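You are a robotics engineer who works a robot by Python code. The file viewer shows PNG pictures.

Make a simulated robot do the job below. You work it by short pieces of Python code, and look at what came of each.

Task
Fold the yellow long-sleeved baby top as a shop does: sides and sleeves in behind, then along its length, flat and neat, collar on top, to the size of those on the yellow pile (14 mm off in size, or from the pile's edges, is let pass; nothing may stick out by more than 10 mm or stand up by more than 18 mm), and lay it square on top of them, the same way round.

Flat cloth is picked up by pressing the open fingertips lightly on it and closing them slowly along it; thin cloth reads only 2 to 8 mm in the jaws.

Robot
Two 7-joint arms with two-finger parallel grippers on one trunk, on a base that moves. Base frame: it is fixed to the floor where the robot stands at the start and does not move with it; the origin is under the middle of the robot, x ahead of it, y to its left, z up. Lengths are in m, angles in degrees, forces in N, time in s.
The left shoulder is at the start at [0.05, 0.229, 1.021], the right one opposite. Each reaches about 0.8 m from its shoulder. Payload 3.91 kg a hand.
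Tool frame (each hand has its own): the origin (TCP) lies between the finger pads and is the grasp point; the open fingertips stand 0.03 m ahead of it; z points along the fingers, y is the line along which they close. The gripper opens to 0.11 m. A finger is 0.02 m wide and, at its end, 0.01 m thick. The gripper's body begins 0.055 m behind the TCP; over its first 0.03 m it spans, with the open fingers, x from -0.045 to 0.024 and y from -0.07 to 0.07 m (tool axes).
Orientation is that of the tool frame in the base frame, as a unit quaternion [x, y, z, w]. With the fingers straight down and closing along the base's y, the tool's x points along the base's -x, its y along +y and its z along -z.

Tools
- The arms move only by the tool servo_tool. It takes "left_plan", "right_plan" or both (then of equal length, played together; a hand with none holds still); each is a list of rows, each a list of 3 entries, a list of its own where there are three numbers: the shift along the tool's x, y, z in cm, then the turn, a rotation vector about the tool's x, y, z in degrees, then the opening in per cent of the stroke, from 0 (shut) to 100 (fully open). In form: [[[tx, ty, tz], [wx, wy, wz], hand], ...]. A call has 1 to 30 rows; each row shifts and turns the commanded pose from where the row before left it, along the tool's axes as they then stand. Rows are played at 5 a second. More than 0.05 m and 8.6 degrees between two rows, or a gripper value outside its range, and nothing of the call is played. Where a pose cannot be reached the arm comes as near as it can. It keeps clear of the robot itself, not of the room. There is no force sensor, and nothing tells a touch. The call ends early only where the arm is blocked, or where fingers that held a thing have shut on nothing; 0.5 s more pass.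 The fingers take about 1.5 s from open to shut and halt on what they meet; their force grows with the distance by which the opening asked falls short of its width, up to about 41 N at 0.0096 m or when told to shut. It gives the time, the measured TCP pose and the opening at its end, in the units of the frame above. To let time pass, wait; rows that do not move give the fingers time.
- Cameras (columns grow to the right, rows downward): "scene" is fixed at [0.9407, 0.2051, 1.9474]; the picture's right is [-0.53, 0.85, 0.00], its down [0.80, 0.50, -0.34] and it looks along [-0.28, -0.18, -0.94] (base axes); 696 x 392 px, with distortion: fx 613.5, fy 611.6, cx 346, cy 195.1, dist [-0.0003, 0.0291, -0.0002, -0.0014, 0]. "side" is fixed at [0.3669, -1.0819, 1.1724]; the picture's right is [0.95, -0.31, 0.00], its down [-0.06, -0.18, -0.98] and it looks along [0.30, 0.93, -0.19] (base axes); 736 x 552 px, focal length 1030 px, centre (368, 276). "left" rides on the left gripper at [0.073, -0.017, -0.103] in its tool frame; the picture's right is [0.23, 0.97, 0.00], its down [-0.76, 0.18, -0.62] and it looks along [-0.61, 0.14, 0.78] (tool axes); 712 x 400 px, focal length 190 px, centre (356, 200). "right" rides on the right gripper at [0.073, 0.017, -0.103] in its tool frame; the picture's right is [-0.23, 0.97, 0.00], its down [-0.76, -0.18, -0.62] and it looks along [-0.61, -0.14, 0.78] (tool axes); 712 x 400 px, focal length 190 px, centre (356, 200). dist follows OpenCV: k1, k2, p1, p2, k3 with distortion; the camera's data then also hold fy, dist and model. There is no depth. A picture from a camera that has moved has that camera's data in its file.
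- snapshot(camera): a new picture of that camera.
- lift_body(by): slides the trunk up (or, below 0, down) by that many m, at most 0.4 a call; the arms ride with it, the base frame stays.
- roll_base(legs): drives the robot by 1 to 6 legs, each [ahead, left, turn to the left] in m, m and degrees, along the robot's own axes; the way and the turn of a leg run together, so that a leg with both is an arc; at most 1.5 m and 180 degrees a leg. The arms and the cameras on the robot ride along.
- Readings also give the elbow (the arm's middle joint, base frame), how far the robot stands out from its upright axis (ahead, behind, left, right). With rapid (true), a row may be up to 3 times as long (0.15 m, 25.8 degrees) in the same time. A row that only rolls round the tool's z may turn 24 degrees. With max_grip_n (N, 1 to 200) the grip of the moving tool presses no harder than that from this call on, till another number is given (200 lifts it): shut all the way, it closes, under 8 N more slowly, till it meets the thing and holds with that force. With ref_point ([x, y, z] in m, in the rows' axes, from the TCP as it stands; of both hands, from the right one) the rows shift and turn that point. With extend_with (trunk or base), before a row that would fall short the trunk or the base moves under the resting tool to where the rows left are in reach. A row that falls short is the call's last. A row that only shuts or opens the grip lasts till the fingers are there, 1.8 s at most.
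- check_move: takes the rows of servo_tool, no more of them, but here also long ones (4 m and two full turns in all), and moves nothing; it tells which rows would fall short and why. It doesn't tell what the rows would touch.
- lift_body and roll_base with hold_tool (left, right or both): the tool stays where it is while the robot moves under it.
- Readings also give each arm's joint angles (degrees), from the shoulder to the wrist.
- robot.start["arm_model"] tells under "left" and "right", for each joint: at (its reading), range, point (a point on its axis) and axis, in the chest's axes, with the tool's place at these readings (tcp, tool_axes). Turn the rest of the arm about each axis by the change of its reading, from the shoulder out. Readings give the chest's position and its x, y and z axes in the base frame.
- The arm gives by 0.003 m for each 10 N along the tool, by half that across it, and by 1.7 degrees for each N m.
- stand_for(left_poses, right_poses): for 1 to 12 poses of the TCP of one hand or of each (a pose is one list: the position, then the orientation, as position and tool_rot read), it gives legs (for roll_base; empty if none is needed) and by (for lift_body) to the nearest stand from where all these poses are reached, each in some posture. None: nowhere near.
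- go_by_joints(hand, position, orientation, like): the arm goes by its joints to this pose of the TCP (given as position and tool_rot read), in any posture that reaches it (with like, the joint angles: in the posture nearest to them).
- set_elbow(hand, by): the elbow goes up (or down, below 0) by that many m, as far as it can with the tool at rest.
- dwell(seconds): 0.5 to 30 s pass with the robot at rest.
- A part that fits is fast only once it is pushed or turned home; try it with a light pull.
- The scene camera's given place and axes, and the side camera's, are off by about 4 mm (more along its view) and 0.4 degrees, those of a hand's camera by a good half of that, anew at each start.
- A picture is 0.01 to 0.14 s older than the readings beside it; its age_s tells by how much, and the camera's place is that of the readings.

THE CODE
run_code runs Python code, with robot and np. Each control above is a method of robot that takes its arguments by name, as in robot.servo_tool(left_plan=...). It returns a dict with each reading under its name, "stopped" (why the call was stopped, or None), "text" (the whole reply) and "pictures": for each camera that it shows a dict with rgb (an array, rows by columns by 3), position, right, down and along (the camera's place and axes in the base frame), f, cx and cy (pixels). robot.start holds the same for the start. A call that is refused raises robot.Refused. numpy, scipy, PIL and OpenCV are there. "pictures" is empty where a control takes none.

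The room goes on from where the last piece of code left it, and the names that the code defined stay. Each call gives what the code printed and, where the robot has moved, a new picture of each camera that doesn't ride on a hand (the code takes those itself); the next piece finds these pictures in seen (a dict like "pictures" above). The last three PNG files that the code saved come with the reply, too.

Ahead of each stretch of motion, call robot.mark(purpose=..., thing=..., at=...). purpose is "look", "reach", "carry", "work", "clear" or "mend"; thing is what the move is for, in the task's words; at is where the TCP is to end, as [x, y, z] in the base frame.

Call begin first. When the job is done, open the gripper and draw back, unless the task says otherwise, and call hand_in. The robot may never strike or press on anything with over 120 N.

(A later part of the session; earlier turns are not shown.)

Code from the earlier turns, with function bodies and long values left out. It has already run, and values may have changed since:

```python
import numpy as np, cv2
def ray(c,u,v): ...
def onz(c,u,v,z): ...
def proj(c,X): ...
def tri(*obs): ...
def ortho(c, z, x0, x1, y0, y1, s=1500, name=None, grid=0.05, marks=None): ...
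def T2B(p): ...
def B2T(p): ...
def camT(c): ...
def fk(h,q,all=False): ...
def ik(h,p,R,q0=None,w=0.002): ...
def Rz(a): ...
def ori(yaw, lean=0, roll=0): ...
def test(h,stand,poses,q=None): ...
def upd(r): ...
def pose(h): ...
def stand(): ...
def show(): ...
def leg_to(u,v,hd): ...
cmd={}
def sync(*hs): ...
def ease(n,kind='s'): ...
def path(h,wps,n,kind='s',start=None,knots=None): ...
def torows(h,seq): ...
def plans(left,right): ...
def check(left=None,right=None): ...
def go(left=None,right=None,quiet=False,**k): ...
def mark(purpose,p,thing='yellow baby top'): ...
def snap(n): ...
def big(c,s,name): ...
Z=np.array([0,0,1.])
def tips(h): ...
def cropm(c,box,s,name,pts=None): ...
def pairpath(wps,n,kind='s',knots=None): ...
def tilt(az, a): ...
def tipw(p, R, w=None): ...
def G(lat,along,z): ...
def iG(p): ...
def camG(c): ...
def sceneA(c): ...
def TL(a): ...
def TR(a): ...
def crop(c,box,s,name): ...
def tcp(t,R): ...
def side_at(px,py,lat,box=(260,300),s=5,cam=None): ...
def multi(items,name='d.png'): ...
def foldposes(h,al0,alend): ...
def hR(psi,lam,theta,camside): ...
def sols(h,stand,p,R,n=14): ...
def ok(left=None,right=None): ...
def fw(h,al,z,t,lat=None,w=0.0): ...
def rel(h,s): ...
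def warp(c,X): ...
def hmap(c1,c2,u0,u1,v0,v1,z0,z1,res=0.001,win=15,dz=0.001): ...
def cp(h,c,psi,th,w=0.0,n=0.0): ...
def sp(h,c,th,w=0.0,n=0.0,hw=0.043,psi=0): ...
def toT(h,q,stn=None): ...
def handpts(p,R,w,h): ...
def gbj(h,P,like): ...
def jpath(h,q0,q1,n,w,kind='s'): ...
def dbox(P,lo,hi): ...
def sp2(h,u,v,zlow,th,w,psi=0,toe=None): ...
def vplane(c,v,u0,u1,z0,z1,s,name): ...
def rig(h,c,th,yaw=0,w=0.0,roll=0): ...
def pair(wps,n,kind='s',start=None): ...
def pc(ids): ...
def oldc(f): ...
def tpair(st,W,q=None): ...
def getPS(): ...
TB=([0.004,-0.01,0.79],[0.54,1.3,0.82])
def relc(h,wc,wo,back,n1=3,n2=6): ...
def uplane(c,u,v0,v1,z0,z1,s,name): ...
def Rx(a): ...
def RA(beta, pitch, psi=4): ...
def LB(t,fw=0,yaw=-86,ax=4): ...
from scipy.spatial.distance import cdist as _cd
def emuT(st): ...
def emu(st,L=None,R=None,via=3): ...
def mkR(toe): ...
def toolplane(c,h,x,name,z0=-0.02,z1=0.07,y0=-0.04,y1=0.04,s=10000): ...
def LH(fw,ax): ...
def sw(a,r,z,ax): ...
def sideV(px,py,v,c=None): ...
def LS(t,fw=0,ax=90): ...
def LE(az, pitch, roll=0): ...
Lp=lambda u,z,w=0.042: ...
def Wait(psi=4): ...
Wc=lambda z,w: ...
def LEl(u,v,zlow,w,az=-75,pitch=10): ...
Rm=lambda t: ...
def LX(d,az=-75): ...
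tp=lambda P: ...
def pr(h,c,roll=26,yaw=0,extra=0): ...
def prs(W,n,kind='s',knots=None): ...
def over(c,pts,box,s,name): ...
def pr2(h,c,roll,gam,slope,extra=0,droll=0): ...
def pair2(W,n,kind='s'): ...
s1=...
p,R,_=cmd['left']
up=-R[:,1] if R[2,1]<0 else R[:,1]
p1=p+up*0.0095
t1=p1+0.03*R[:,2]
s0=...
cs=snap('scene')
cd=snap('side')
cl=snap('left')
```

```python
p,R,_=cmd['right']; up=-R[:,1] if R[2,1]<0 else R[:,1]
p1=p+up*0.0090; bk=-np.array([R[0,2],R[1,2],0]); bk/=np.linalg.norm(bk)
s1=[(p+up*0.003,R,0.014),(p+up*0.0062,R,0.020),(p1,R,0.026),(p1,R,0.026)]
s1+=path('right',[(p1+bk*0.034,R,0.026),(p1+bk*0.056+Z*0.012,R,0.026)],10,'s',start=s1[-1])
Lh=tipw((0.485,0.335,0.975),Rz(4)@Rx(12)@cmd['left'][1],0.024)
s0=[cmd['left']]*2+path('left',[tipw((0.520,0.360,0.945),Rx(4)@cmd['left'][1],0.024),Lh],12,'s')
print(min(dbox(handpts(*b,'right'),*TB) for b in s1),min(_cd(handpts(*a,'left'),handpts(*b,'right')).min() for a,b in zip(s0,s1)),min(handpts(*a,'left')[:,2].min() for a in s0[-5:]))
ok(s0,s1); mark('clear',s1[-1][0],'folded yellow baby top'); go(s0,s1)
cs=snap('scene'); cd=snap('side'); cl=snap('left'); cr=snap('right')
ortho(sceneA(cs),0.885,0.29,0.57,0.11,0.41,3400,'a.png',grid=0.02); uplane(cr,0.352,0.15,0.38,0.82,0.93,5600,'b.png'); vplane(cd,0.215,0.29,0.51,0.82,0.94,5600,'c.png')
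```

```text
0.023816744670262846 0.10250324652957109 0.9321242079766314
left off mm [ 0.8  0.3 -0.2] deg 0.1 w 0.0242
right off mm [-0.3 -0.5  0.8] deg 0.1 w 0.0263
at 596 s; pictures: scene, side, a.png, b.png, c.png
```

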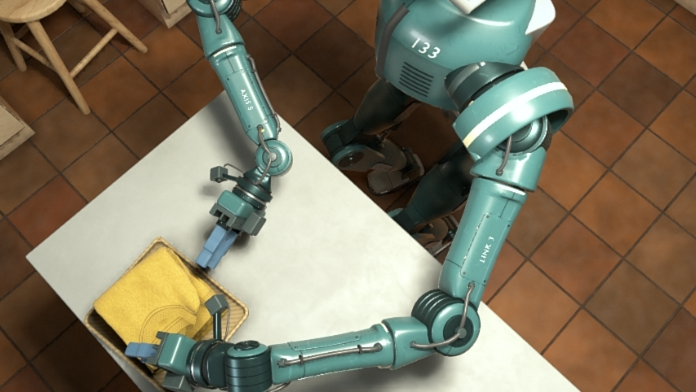

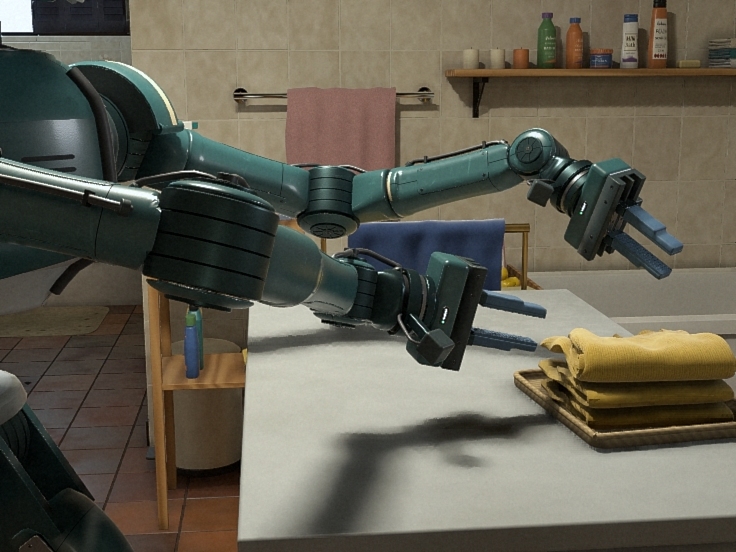

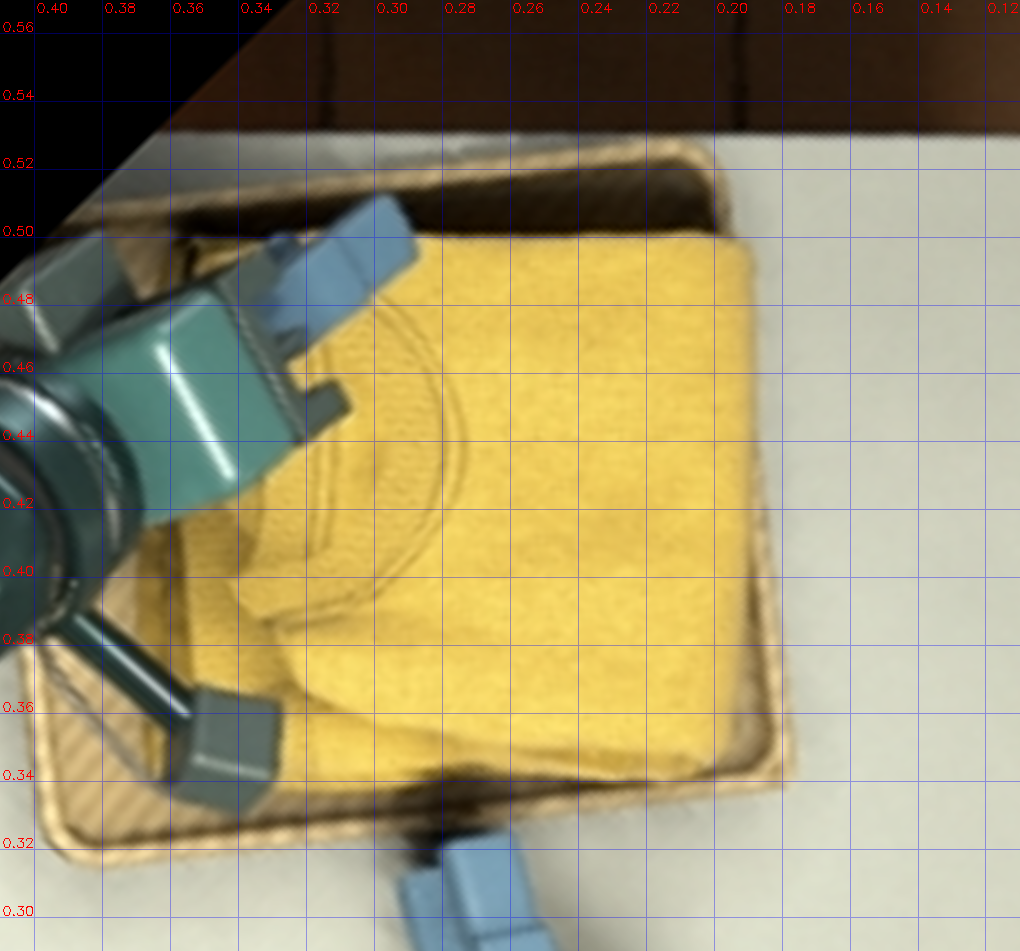

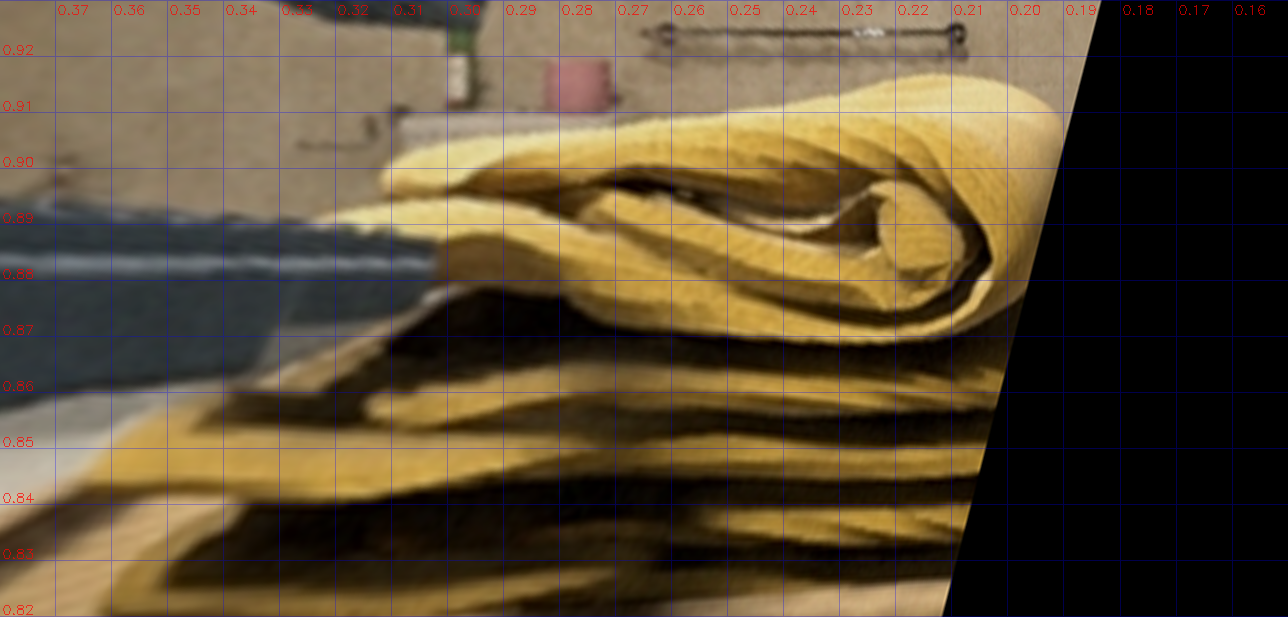

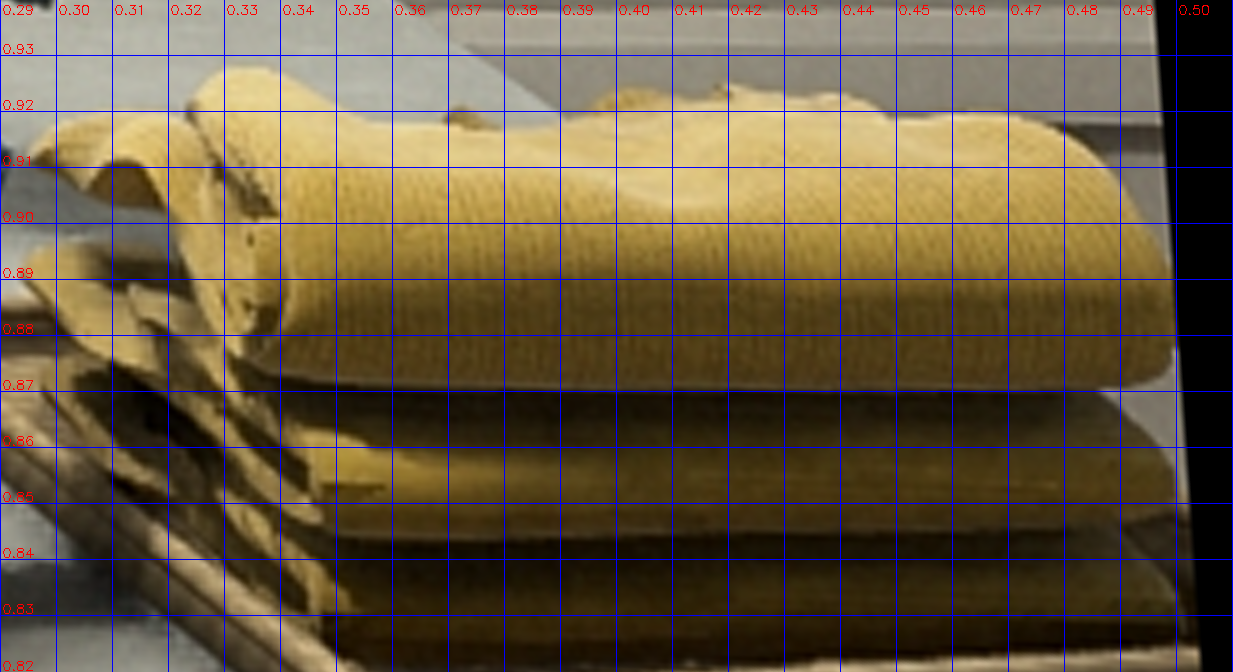

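```python
print(cr['position'],cl['position'])
uplane(cr,0.48,0.15,0.45,0.84,0.96,4400,'a.png')
big(cl,2,'b.png')
ortho(cl,0.89,0.31,0.53,0.17,0.39,4600,'c.png',grid=0.02)
```

```text
[0.19854629 0.19065472 0.9213    ] [0.35730955 0.38607608 1.0426    ]
at 596 s; pictures: a.png, b.png, c.png
```

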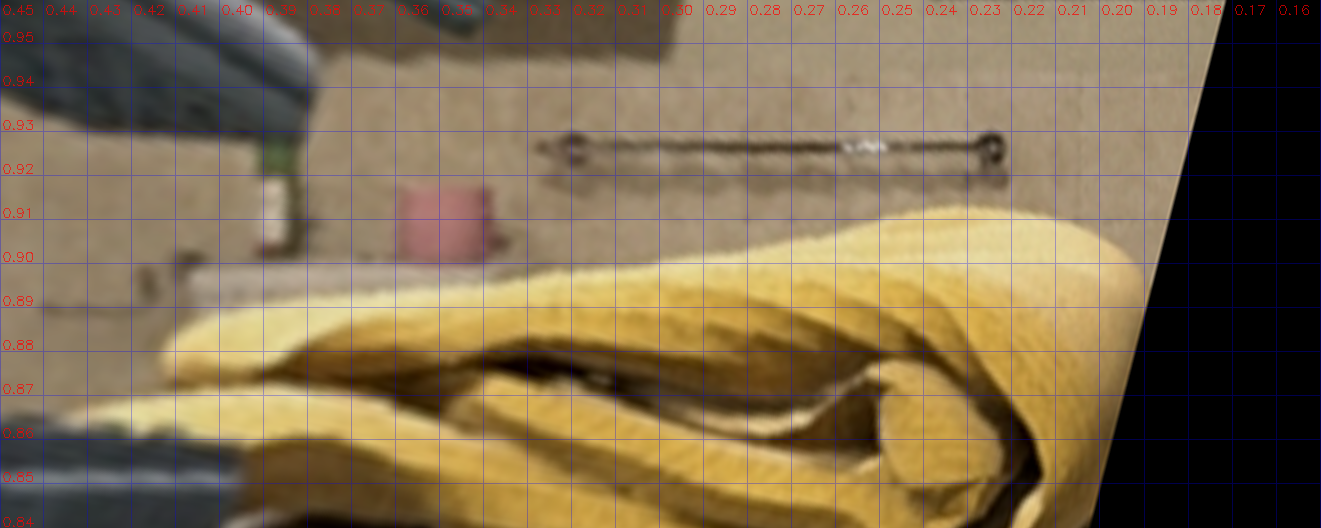

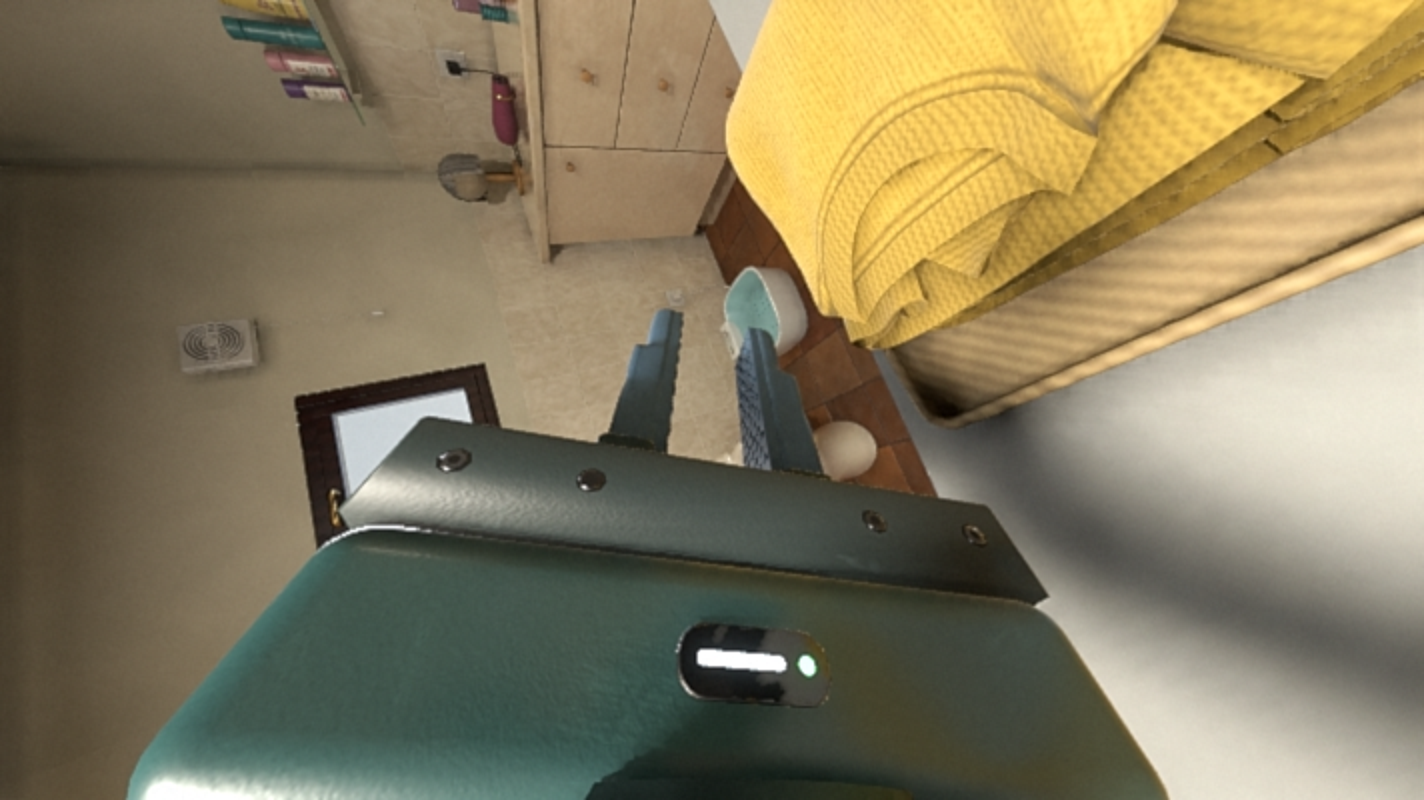

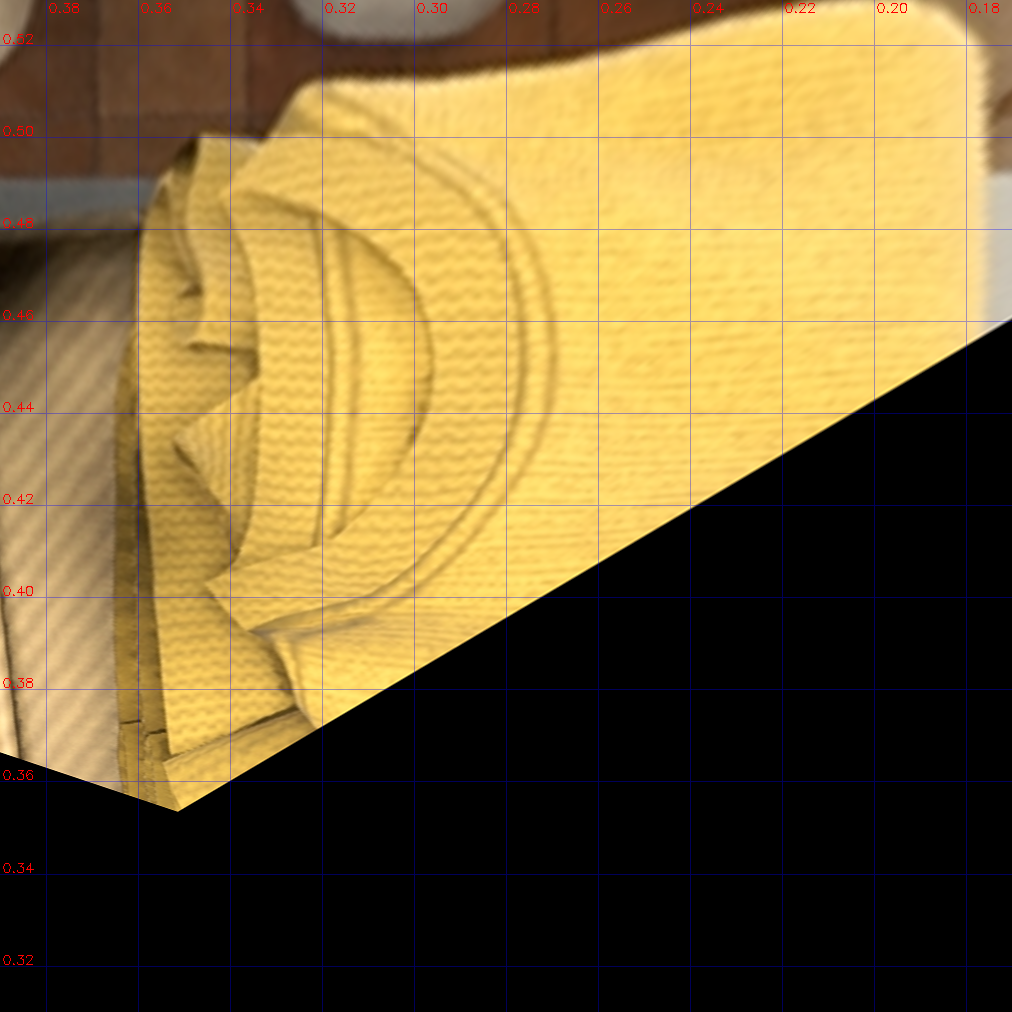

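```python
def RFl(u,v,zlow,w,az=8,pitch=6):
    R=RA(0,pitch,az); dn=R[:,1]*(1 if R[2,1]<0 else -1)
    return (np.array([u,v,zlow])-dn*(w/2+0.01)-0.03*R[:,2],R,w)
PL_,PR_=0.874,0.870
Lq=lambda z: LEl(0.486,0.200,z,0.11,-72,6); Rq=lambda z,v=0.214,u=0.428: RFl(u,v,z,0.11,4,6)
s0=path('left',[LEl(0.482,0.27,0.945,0.07,-67,16),Lq(0.934)],16,'s'); s1=path('right',[RFl(0.322,0.268,0.925,0.055,9,11),RFl(0.375,0.230,0.935,0.095,6,7),Rq(0.928)],16,'s')
s0+=path('left',[Lq(PL_+0.015)],7,'s',start=s0[-1]); s1+=path('right',[Rq(PR_+0.015)],7,'s',start=s1[-1])
check(s0,s1)
PK=((0.335,0.18,0.87),(0.505,0.36,0.914))
for a,b in list(zip(s0,s1))[1::2]+[(s0[-1],s1[-1])]:
    A=handpts(*a,'left');B=handpts(*b,'right')
    print('hh %.3f pk %.3f %.3f low %.3f %.3f body %.3f %.3f'%(_cd(A,B).min(),dbox(A,*PK),dbox(B,*PK),A[:48,2].min(),B[:48,2].min(),A[48:,2].min(),B[48:,2].min()))
```

```text
left_plan 23 max step cm 1.1 deg 2.6
right_plan 23 max step cm 1.6 deg 1.2
every row is in reach
hh 0.097 pk 0.036 0.018 low 0.950 0.896 body 0.949 0.877
hh 0.080 pk 0.034 0.017 low 0.948 0.912 body 0.948 0.896
hh 0.068 pk 0.031 0.013 low 0.945 0.923 body 0.947 0.913
hh 0.064 pk 0.028 0.017 low 0.942 0.931 body 0.945 0.926
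hh 0.065 pk 0.024 0.018 low 0.938 0.932 body 0.943 0.933
hh 0.051 pk 0.021 0.014 low 0.935 0.928 body 0.940 0.933
hh 0.032 pk 0.018 0.012 low 0.932 0.926 body 0.939 0.932
hh 0.021 pk 0.016 0.010 low 0.930 0.924 body 0.938 0.932
hh 0.021 pk 0.006 0.000 low 0.920 0.914 body 0.927 0.922
hh 0.021 pk 0.000 0.000 low 0.903 0.899 body 0.911 0.906
hh 0.021 pk 0.000 0.000 low 0.889 0.885 body 0.897 0.893
hh 0.021 pk 0.000 0.000 low 0.885 0.881 body 0.893 0.889
at 596 s; pictures: scene, side
```

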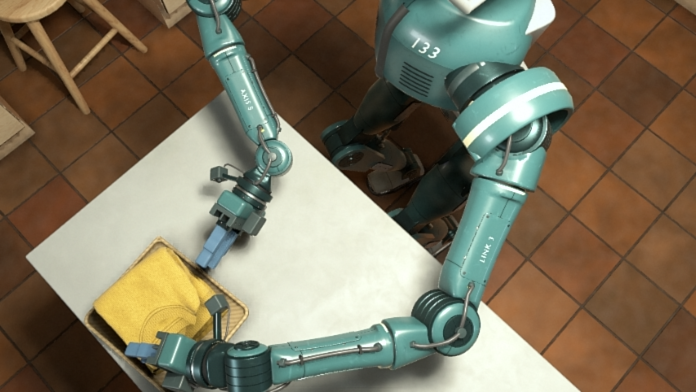

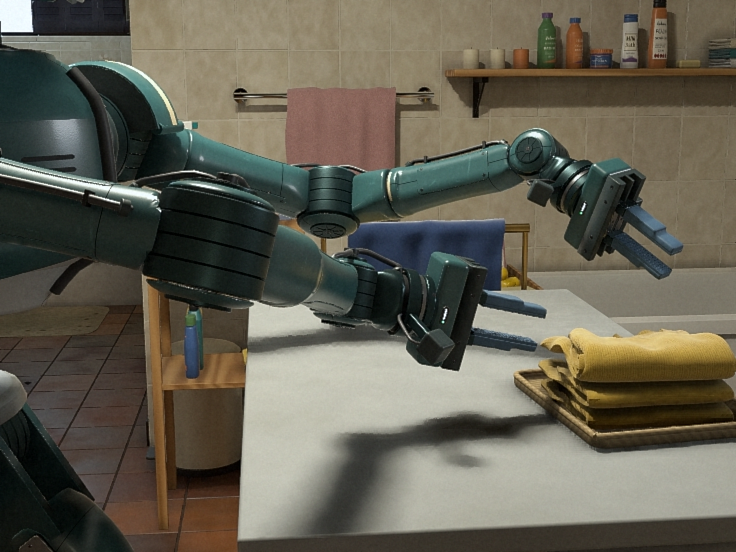

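```python
Rq=lambda z,v=0.214,u=0.418: RFl(u,v,z,0.11,4,6)
s1=path('right',[RFl(0.322,0.268,0.925,0.055,9,11),RFl(0.370,0.230,0.935,0.095,6,7),Rq(0.928)],16,'s'); s1+=path('right',[Rq(PR_+0.015)],7,'s',start=s1[-1])
print(min(_cd(handpts(*a,'left'),handpts(*b,'right')).min() for a,b in zip(s0,s1)))
ok(s0,s1); mark('work',s1[-1][0],'folded yellow baby top: pat the fold flat'); go(s0,s1)
cs=snap('scene'); cd=snap('side'); cl=snap('left'); cr=snap('right')
ortho(sceneA(cs),0.885,0.29,0.57,0.11,0.41,3400,'a.png',grid=0.02); big(cl,2,'b.png'); crop(cd,(480,260,736,470),5,'c.png')
```

```text
0.025720751875060482
left off mm [0.2 0.4 2.7] deg 0.3 w 0.1093
right off mm [-0.3 -0.2  2.5] deg 0.4 w 0.1096
at 602 s; pictures: scene, side, a.png, b.png, c.png
```

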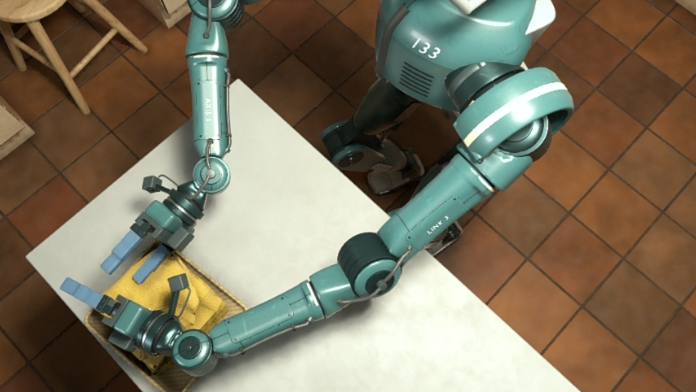

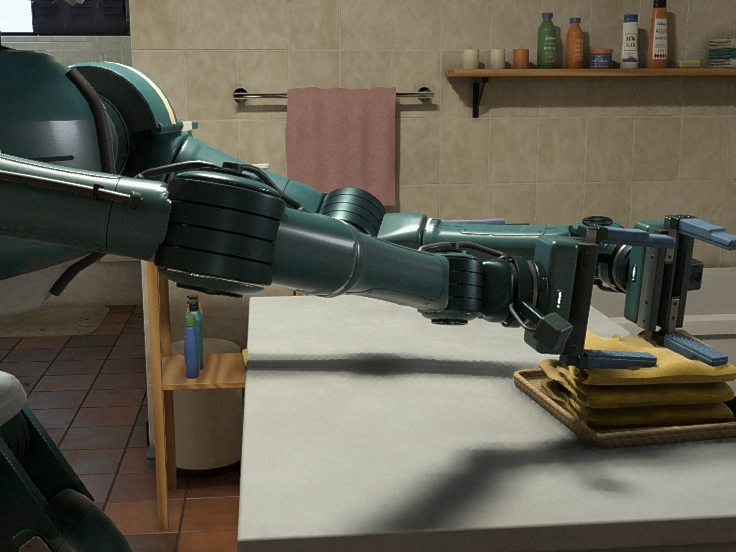

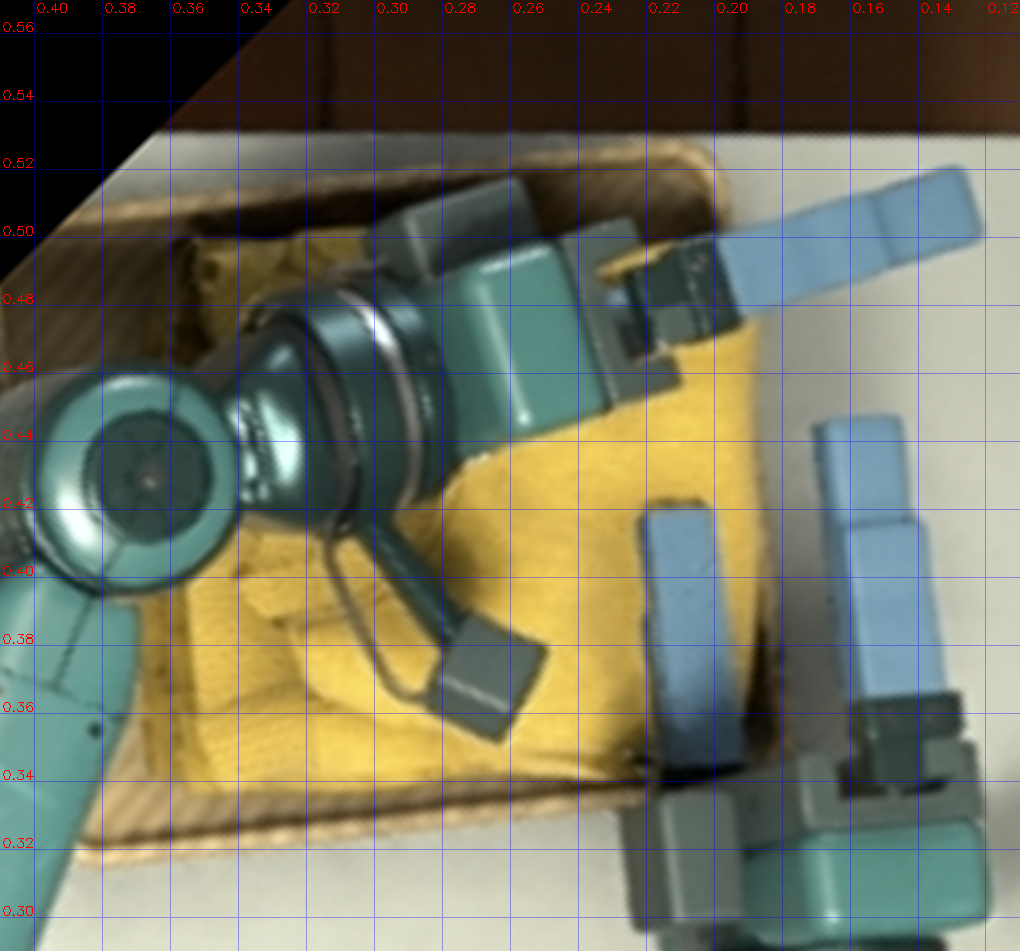

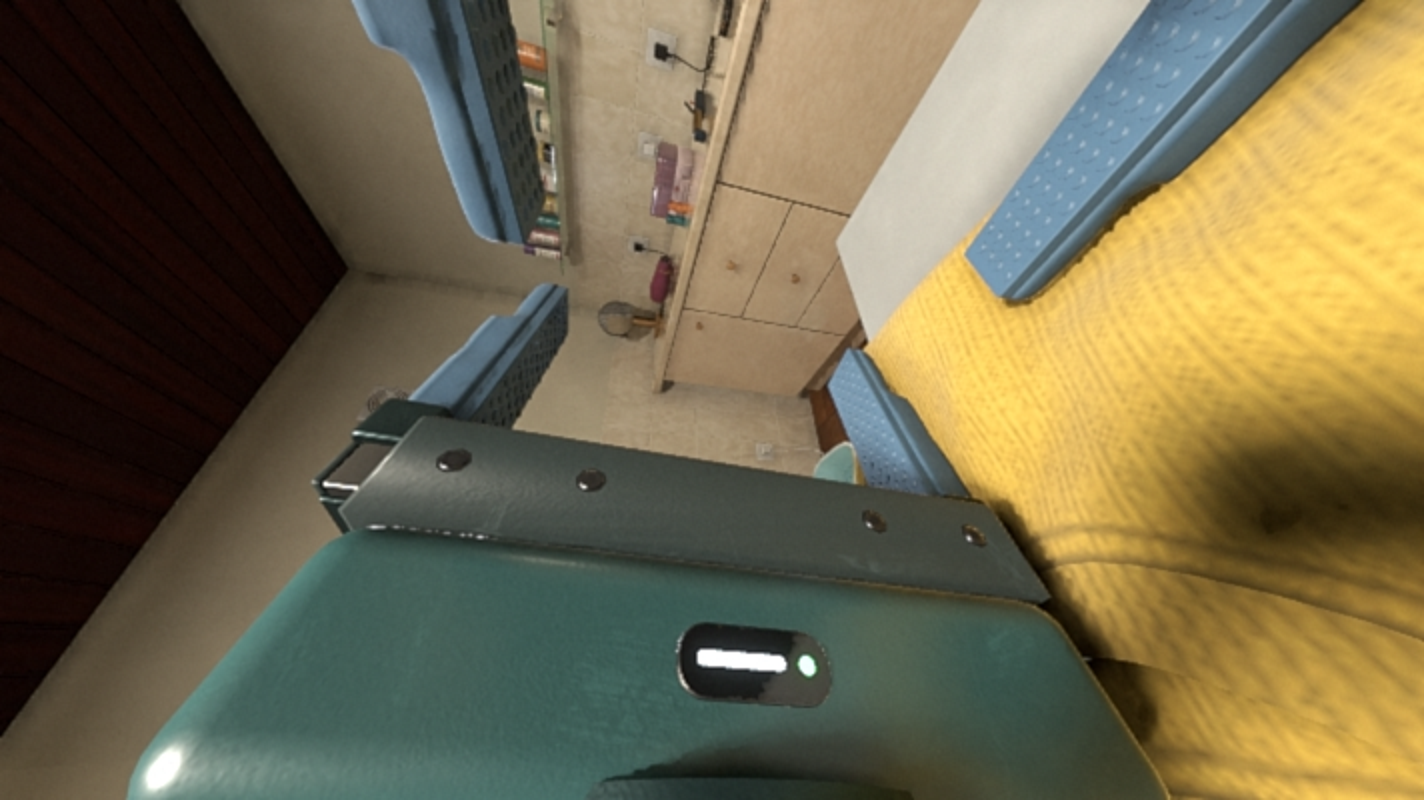

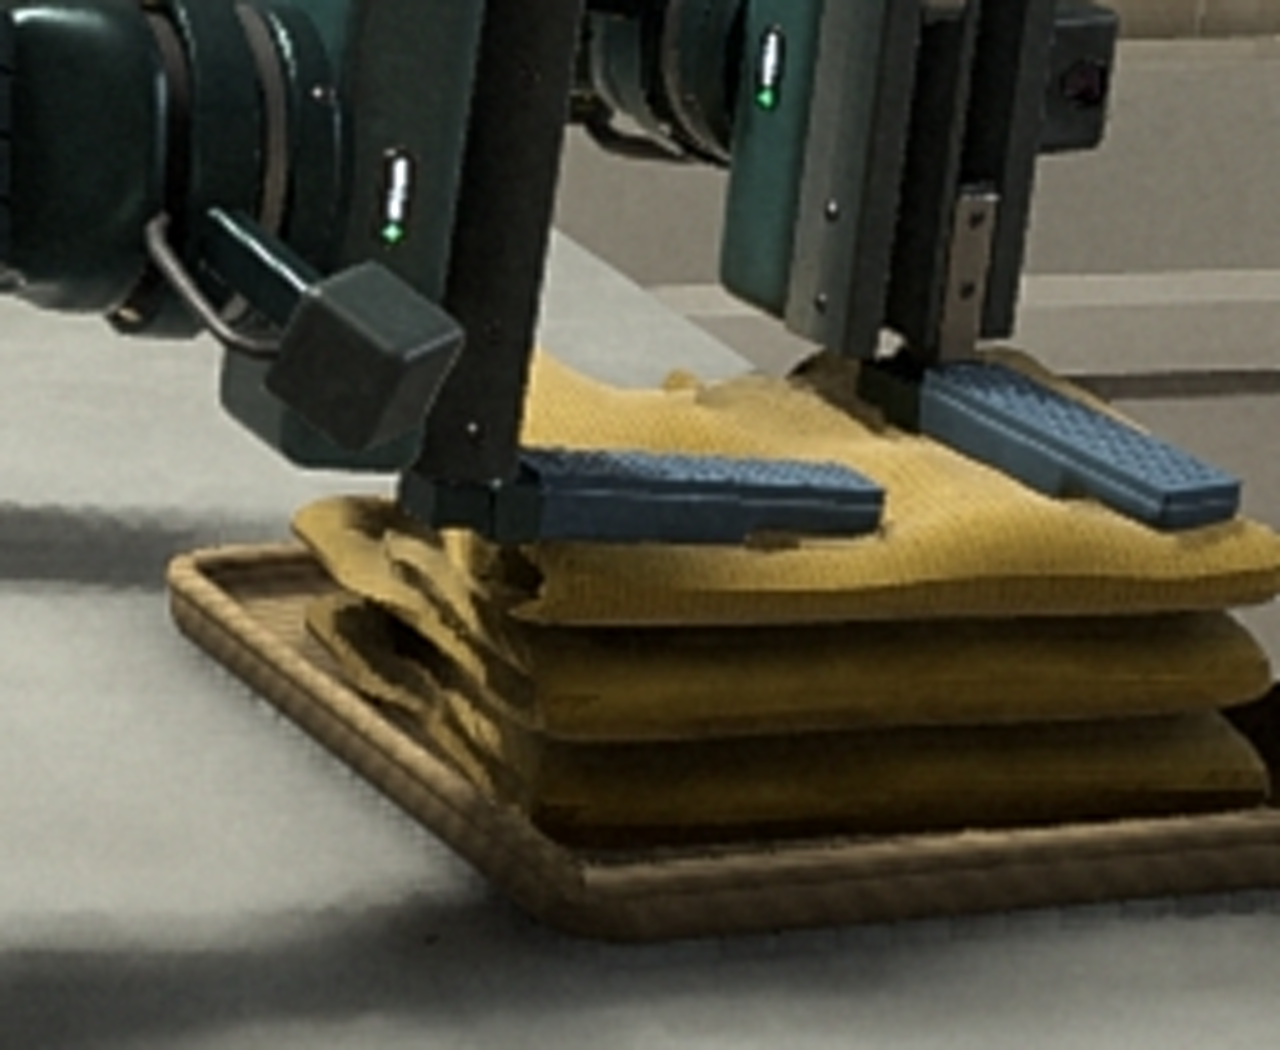

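```python
s0=path('left',[Lq(0.925)],5,'s'); s0+=path('left',[LEl(0.470,0.30,0.945,0.11,-70,8),LEl(0.45,0.43,0.94,0.11,-70,8)],13,'s',start=s0[-1])
s1=path('right',[Rq(0.922)],5,'s'); s1+=[s1[-1]]*3; s1+=path('right',[Rq(0.924,0.276,0.392)],10,'s',start=s1[-1])
print(min(_cd(handpts(*a,'left'),handpts(*b,'right')).min() for a,b in zip(s0,s1)))
ok(s0,s1); mark('reach',s1[-1][0],'folded yellow baby top: near edge'); go(s0,s1)
cs=snap('scene'); cd=snap('side'); cl=snap('left'); cr=snap('right')
ortho(sceneA(cs),0.885,0.29,0.57,0.11,0.41,3400,'a.png',grid=0.02); big(cl,2,'b.png'); vplane(cd,0.215,0.29,0.51,0.82,0.94,5600,'c.png')
```

```text
0.02580611490929119
left off mm [0.6 0.5 0.8] deg 0.2 w 0.11
right off mm [-0.4 -0.5  0.3] deg 0.4 w 0.11
at 606 s; pictures: scene, side, a.png, b.png, c.png
```

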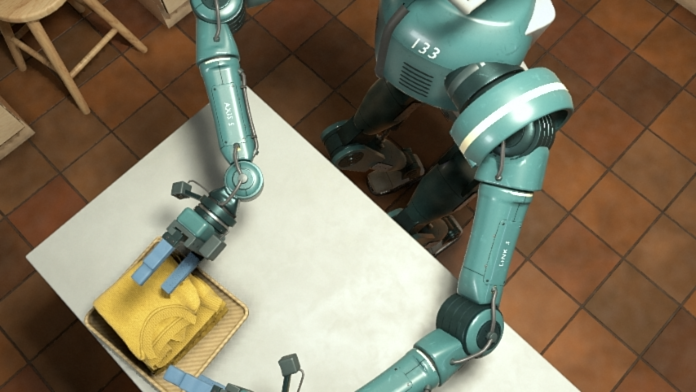

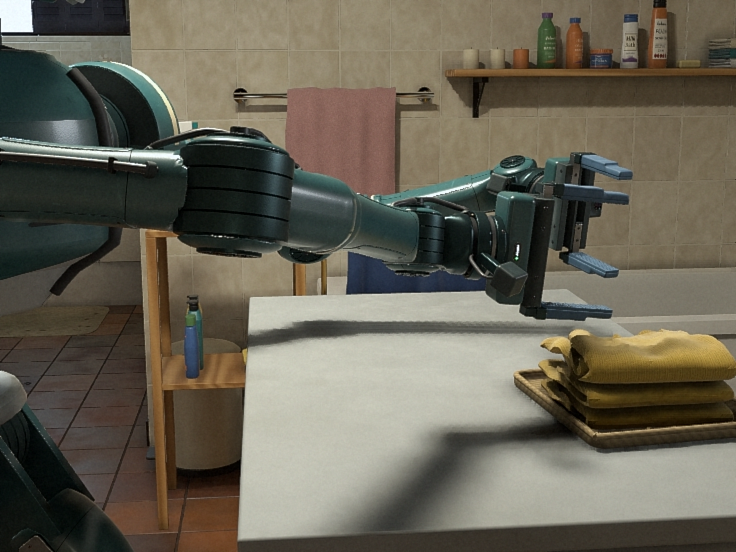

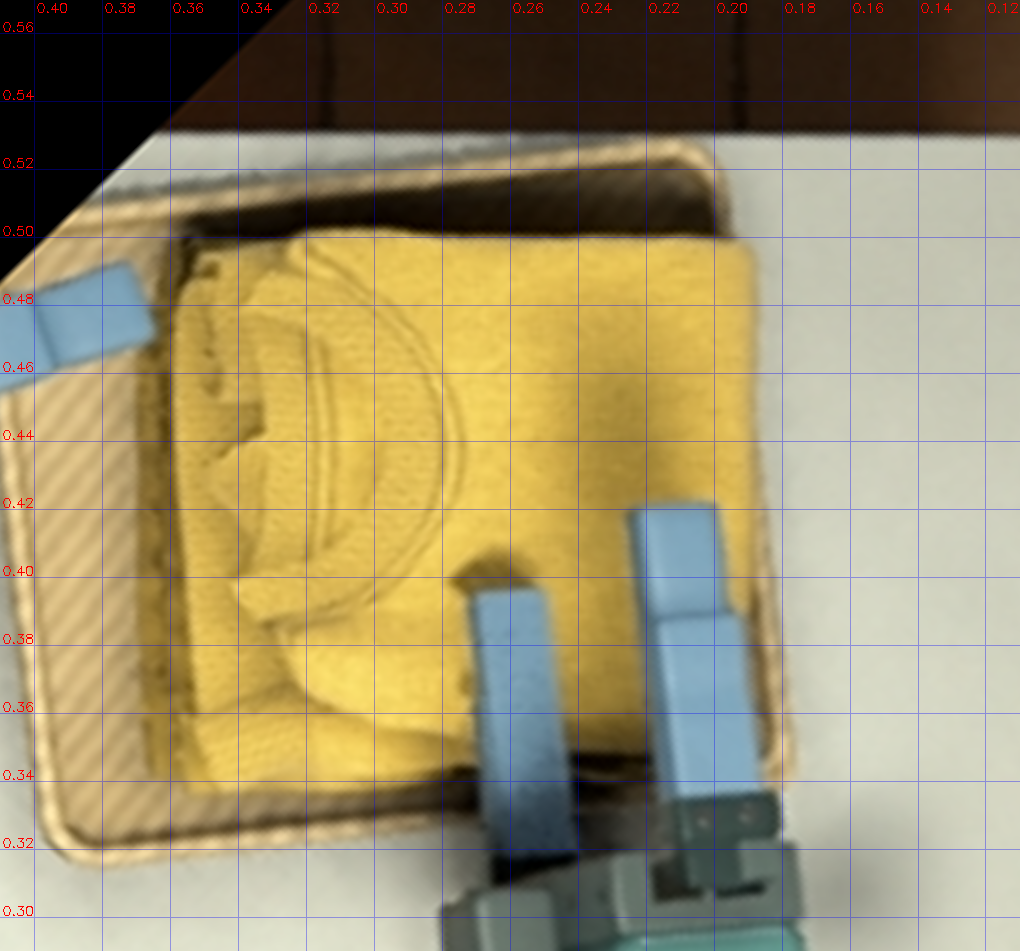

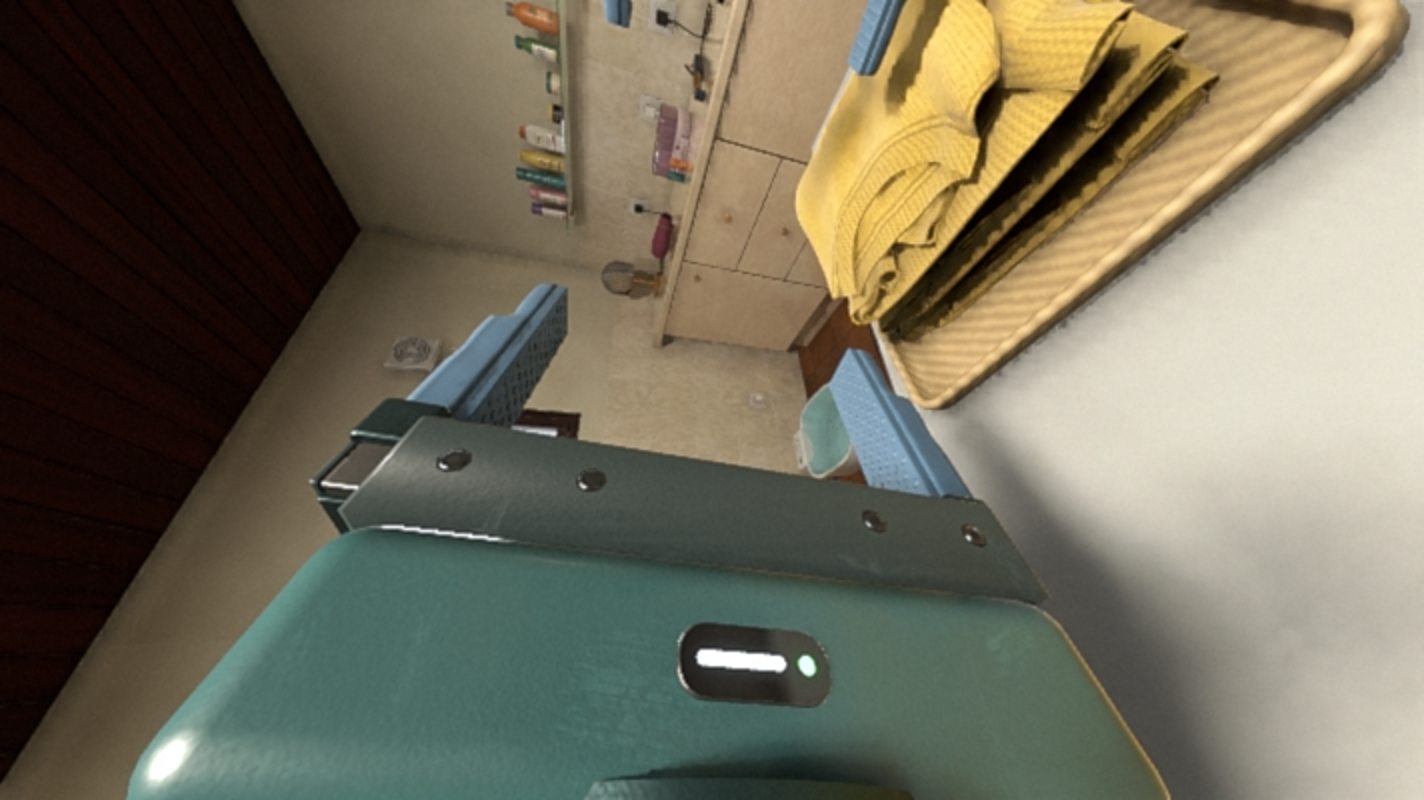

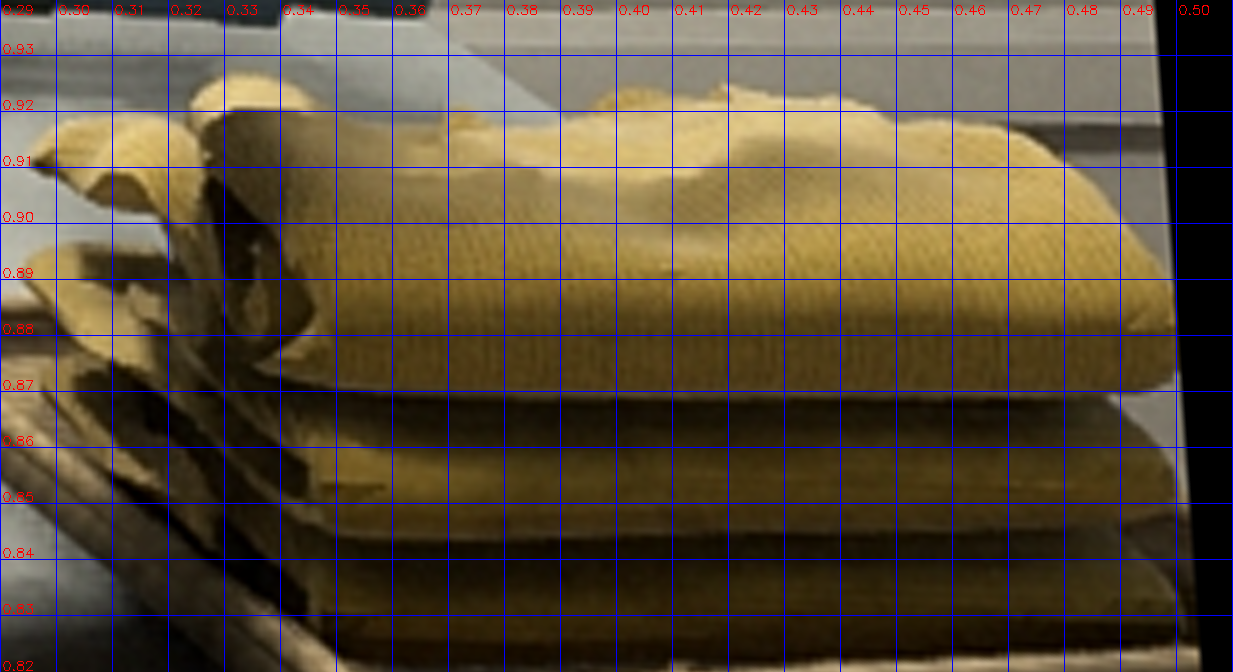

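```python
s1=path('right',[Rq(0.908,0.283,0.390),Rq(PR_+0.0105,0.283,0.390)],7,'s')
print(min(dbox(handpts(*b,'right'),*TB) for b in s1))
ok(None,s1); mark('work',s1[-1][0],'folded yellow baby top: pat the near edge flat'); go(None,s1)
cl=snap('left'); cr=snap('right'); big(cr,2,'a.png')
s1=path('right',[Rq(0.918,0.283,0.390)],5,'s'); s1+=path('right',[RFl(0.345,0.281,0.925,0.09,4,6),RFl(0.275,0.277,0.895,0.05,4,6)],12,'s',start=s1[-1])
print([round(dbox(handpts(*b,'right'),*PK),3) for b in s1],min(dbox(handpts(*b,'right'),*TB) for b in s1))
```

```text
0.056521912418527
right off mm [-0.5 -0.2  3.7] deg 0.6 w 0.1092
[np.float64(0.0), np.float64(0.0), np.float64(0.0), np.float64(0.0), np.float64(0.0), np.float64(0.001), np.float64(0.003), np.float64(0.005), np.float64(0.006), np.float64(0.008), np.float64(0.01), np.float64(0.02), np.float64(0.031), np.float64(0.04), np.float64(0.048), np.float64(0.054), np.float64(0.058)] 0.049076653039861085
at 608 s; pictures: scene, side, a.png
```

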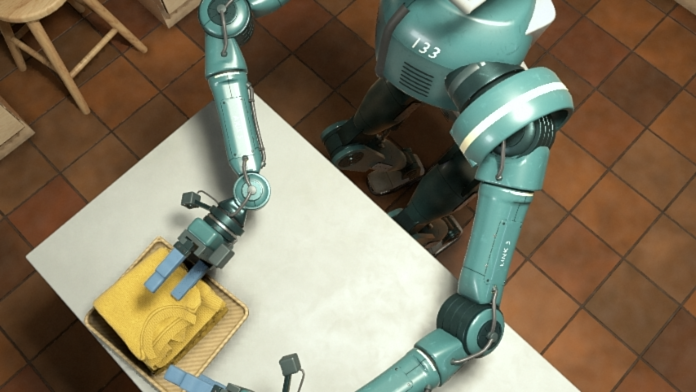

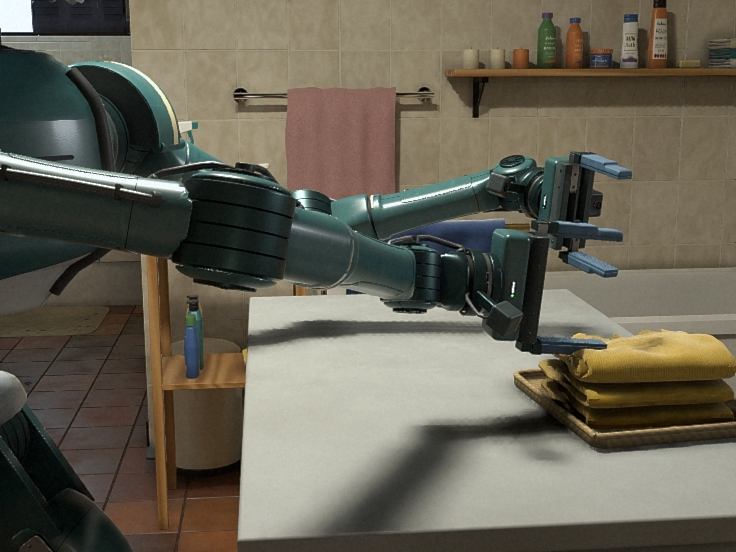

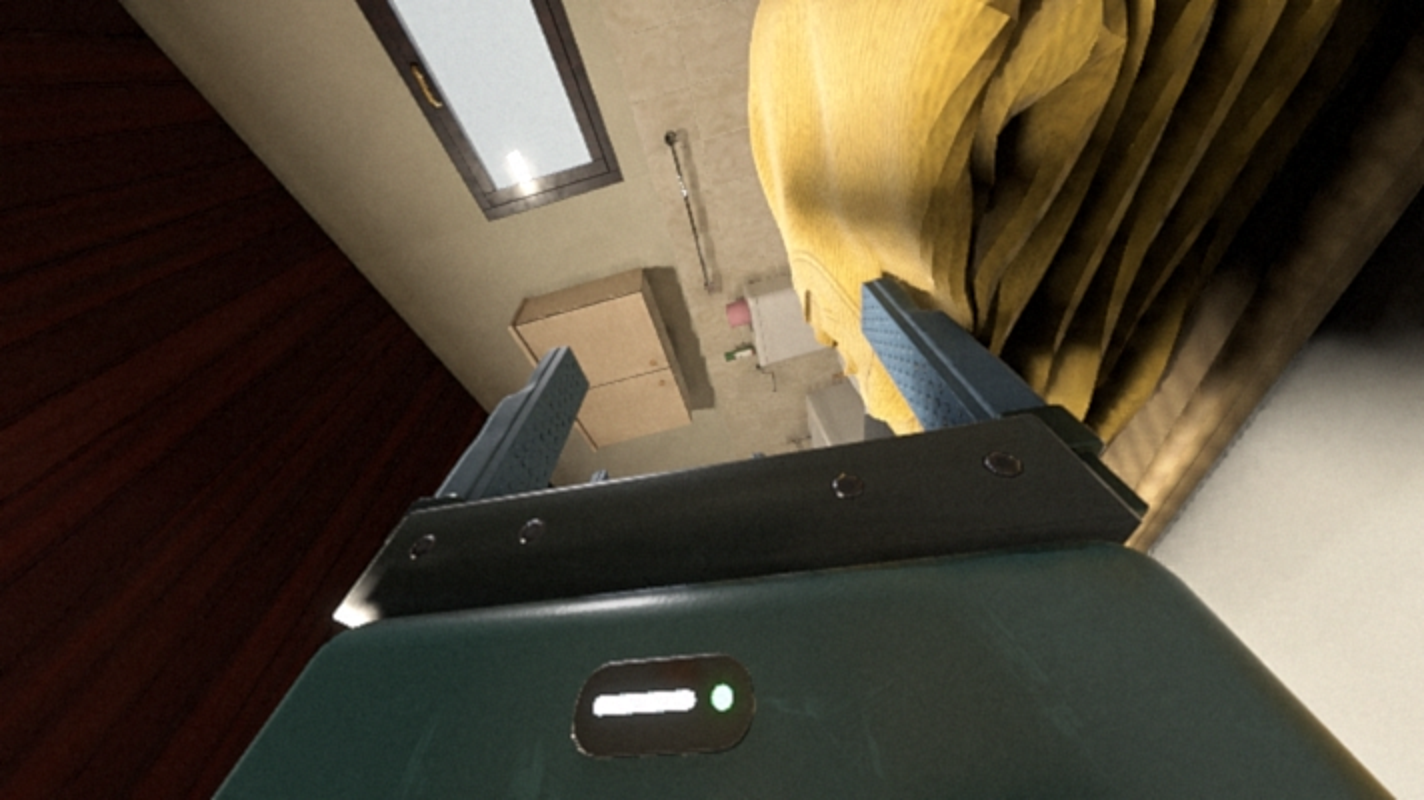

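```python
s1=path('right',[Rq(0.921,0.283,0.390)],5,'s'); s1+=path('right',[RFl(0.325,0.279,0.924,0.09,4,6),RFl(0.270,0.275,0.878,0.05,4,6)],12,'s',start=s1[-1])
print([round(float(dbox(handpts(*b,'right'),*PK)),3) for b in s1[4:]],min(dbox(handpts(*b,'right'),*TB) for b in s1))
ok(None,s1); mark('clear',s1[-1][0],'folded yellow baby top'); go(None,s1)
cs=snap('scene'); cd=snap('side'); cl=snap('left'); cr=snap('right'); print(cr['position'])
uplane(cr,0.358,0.15,0.38,0.82,0.93,5600,'a.png'); uplane(cr,0.48,0.15,0.38,0.84,0.95,5600,'b.png'); vplane(cd,0.24,0.29,0.51,0.82,0.94,5600,'c.png')
```

```text
[0.003, 0.004, 0.005, 0.006, 0.006, 0.008, 0.018, 0.03, 0.04, 0.048, 0.055, 0.06, 0.063] 0.03207665303986107
right off mm [-0.5 -0.4 -0.1] deg 0.3 w 0.0679
[0.14479489 0.19283589 0.9086    ]
at 613 s; pictures: scene, side, a.png, b.png, c.png
```

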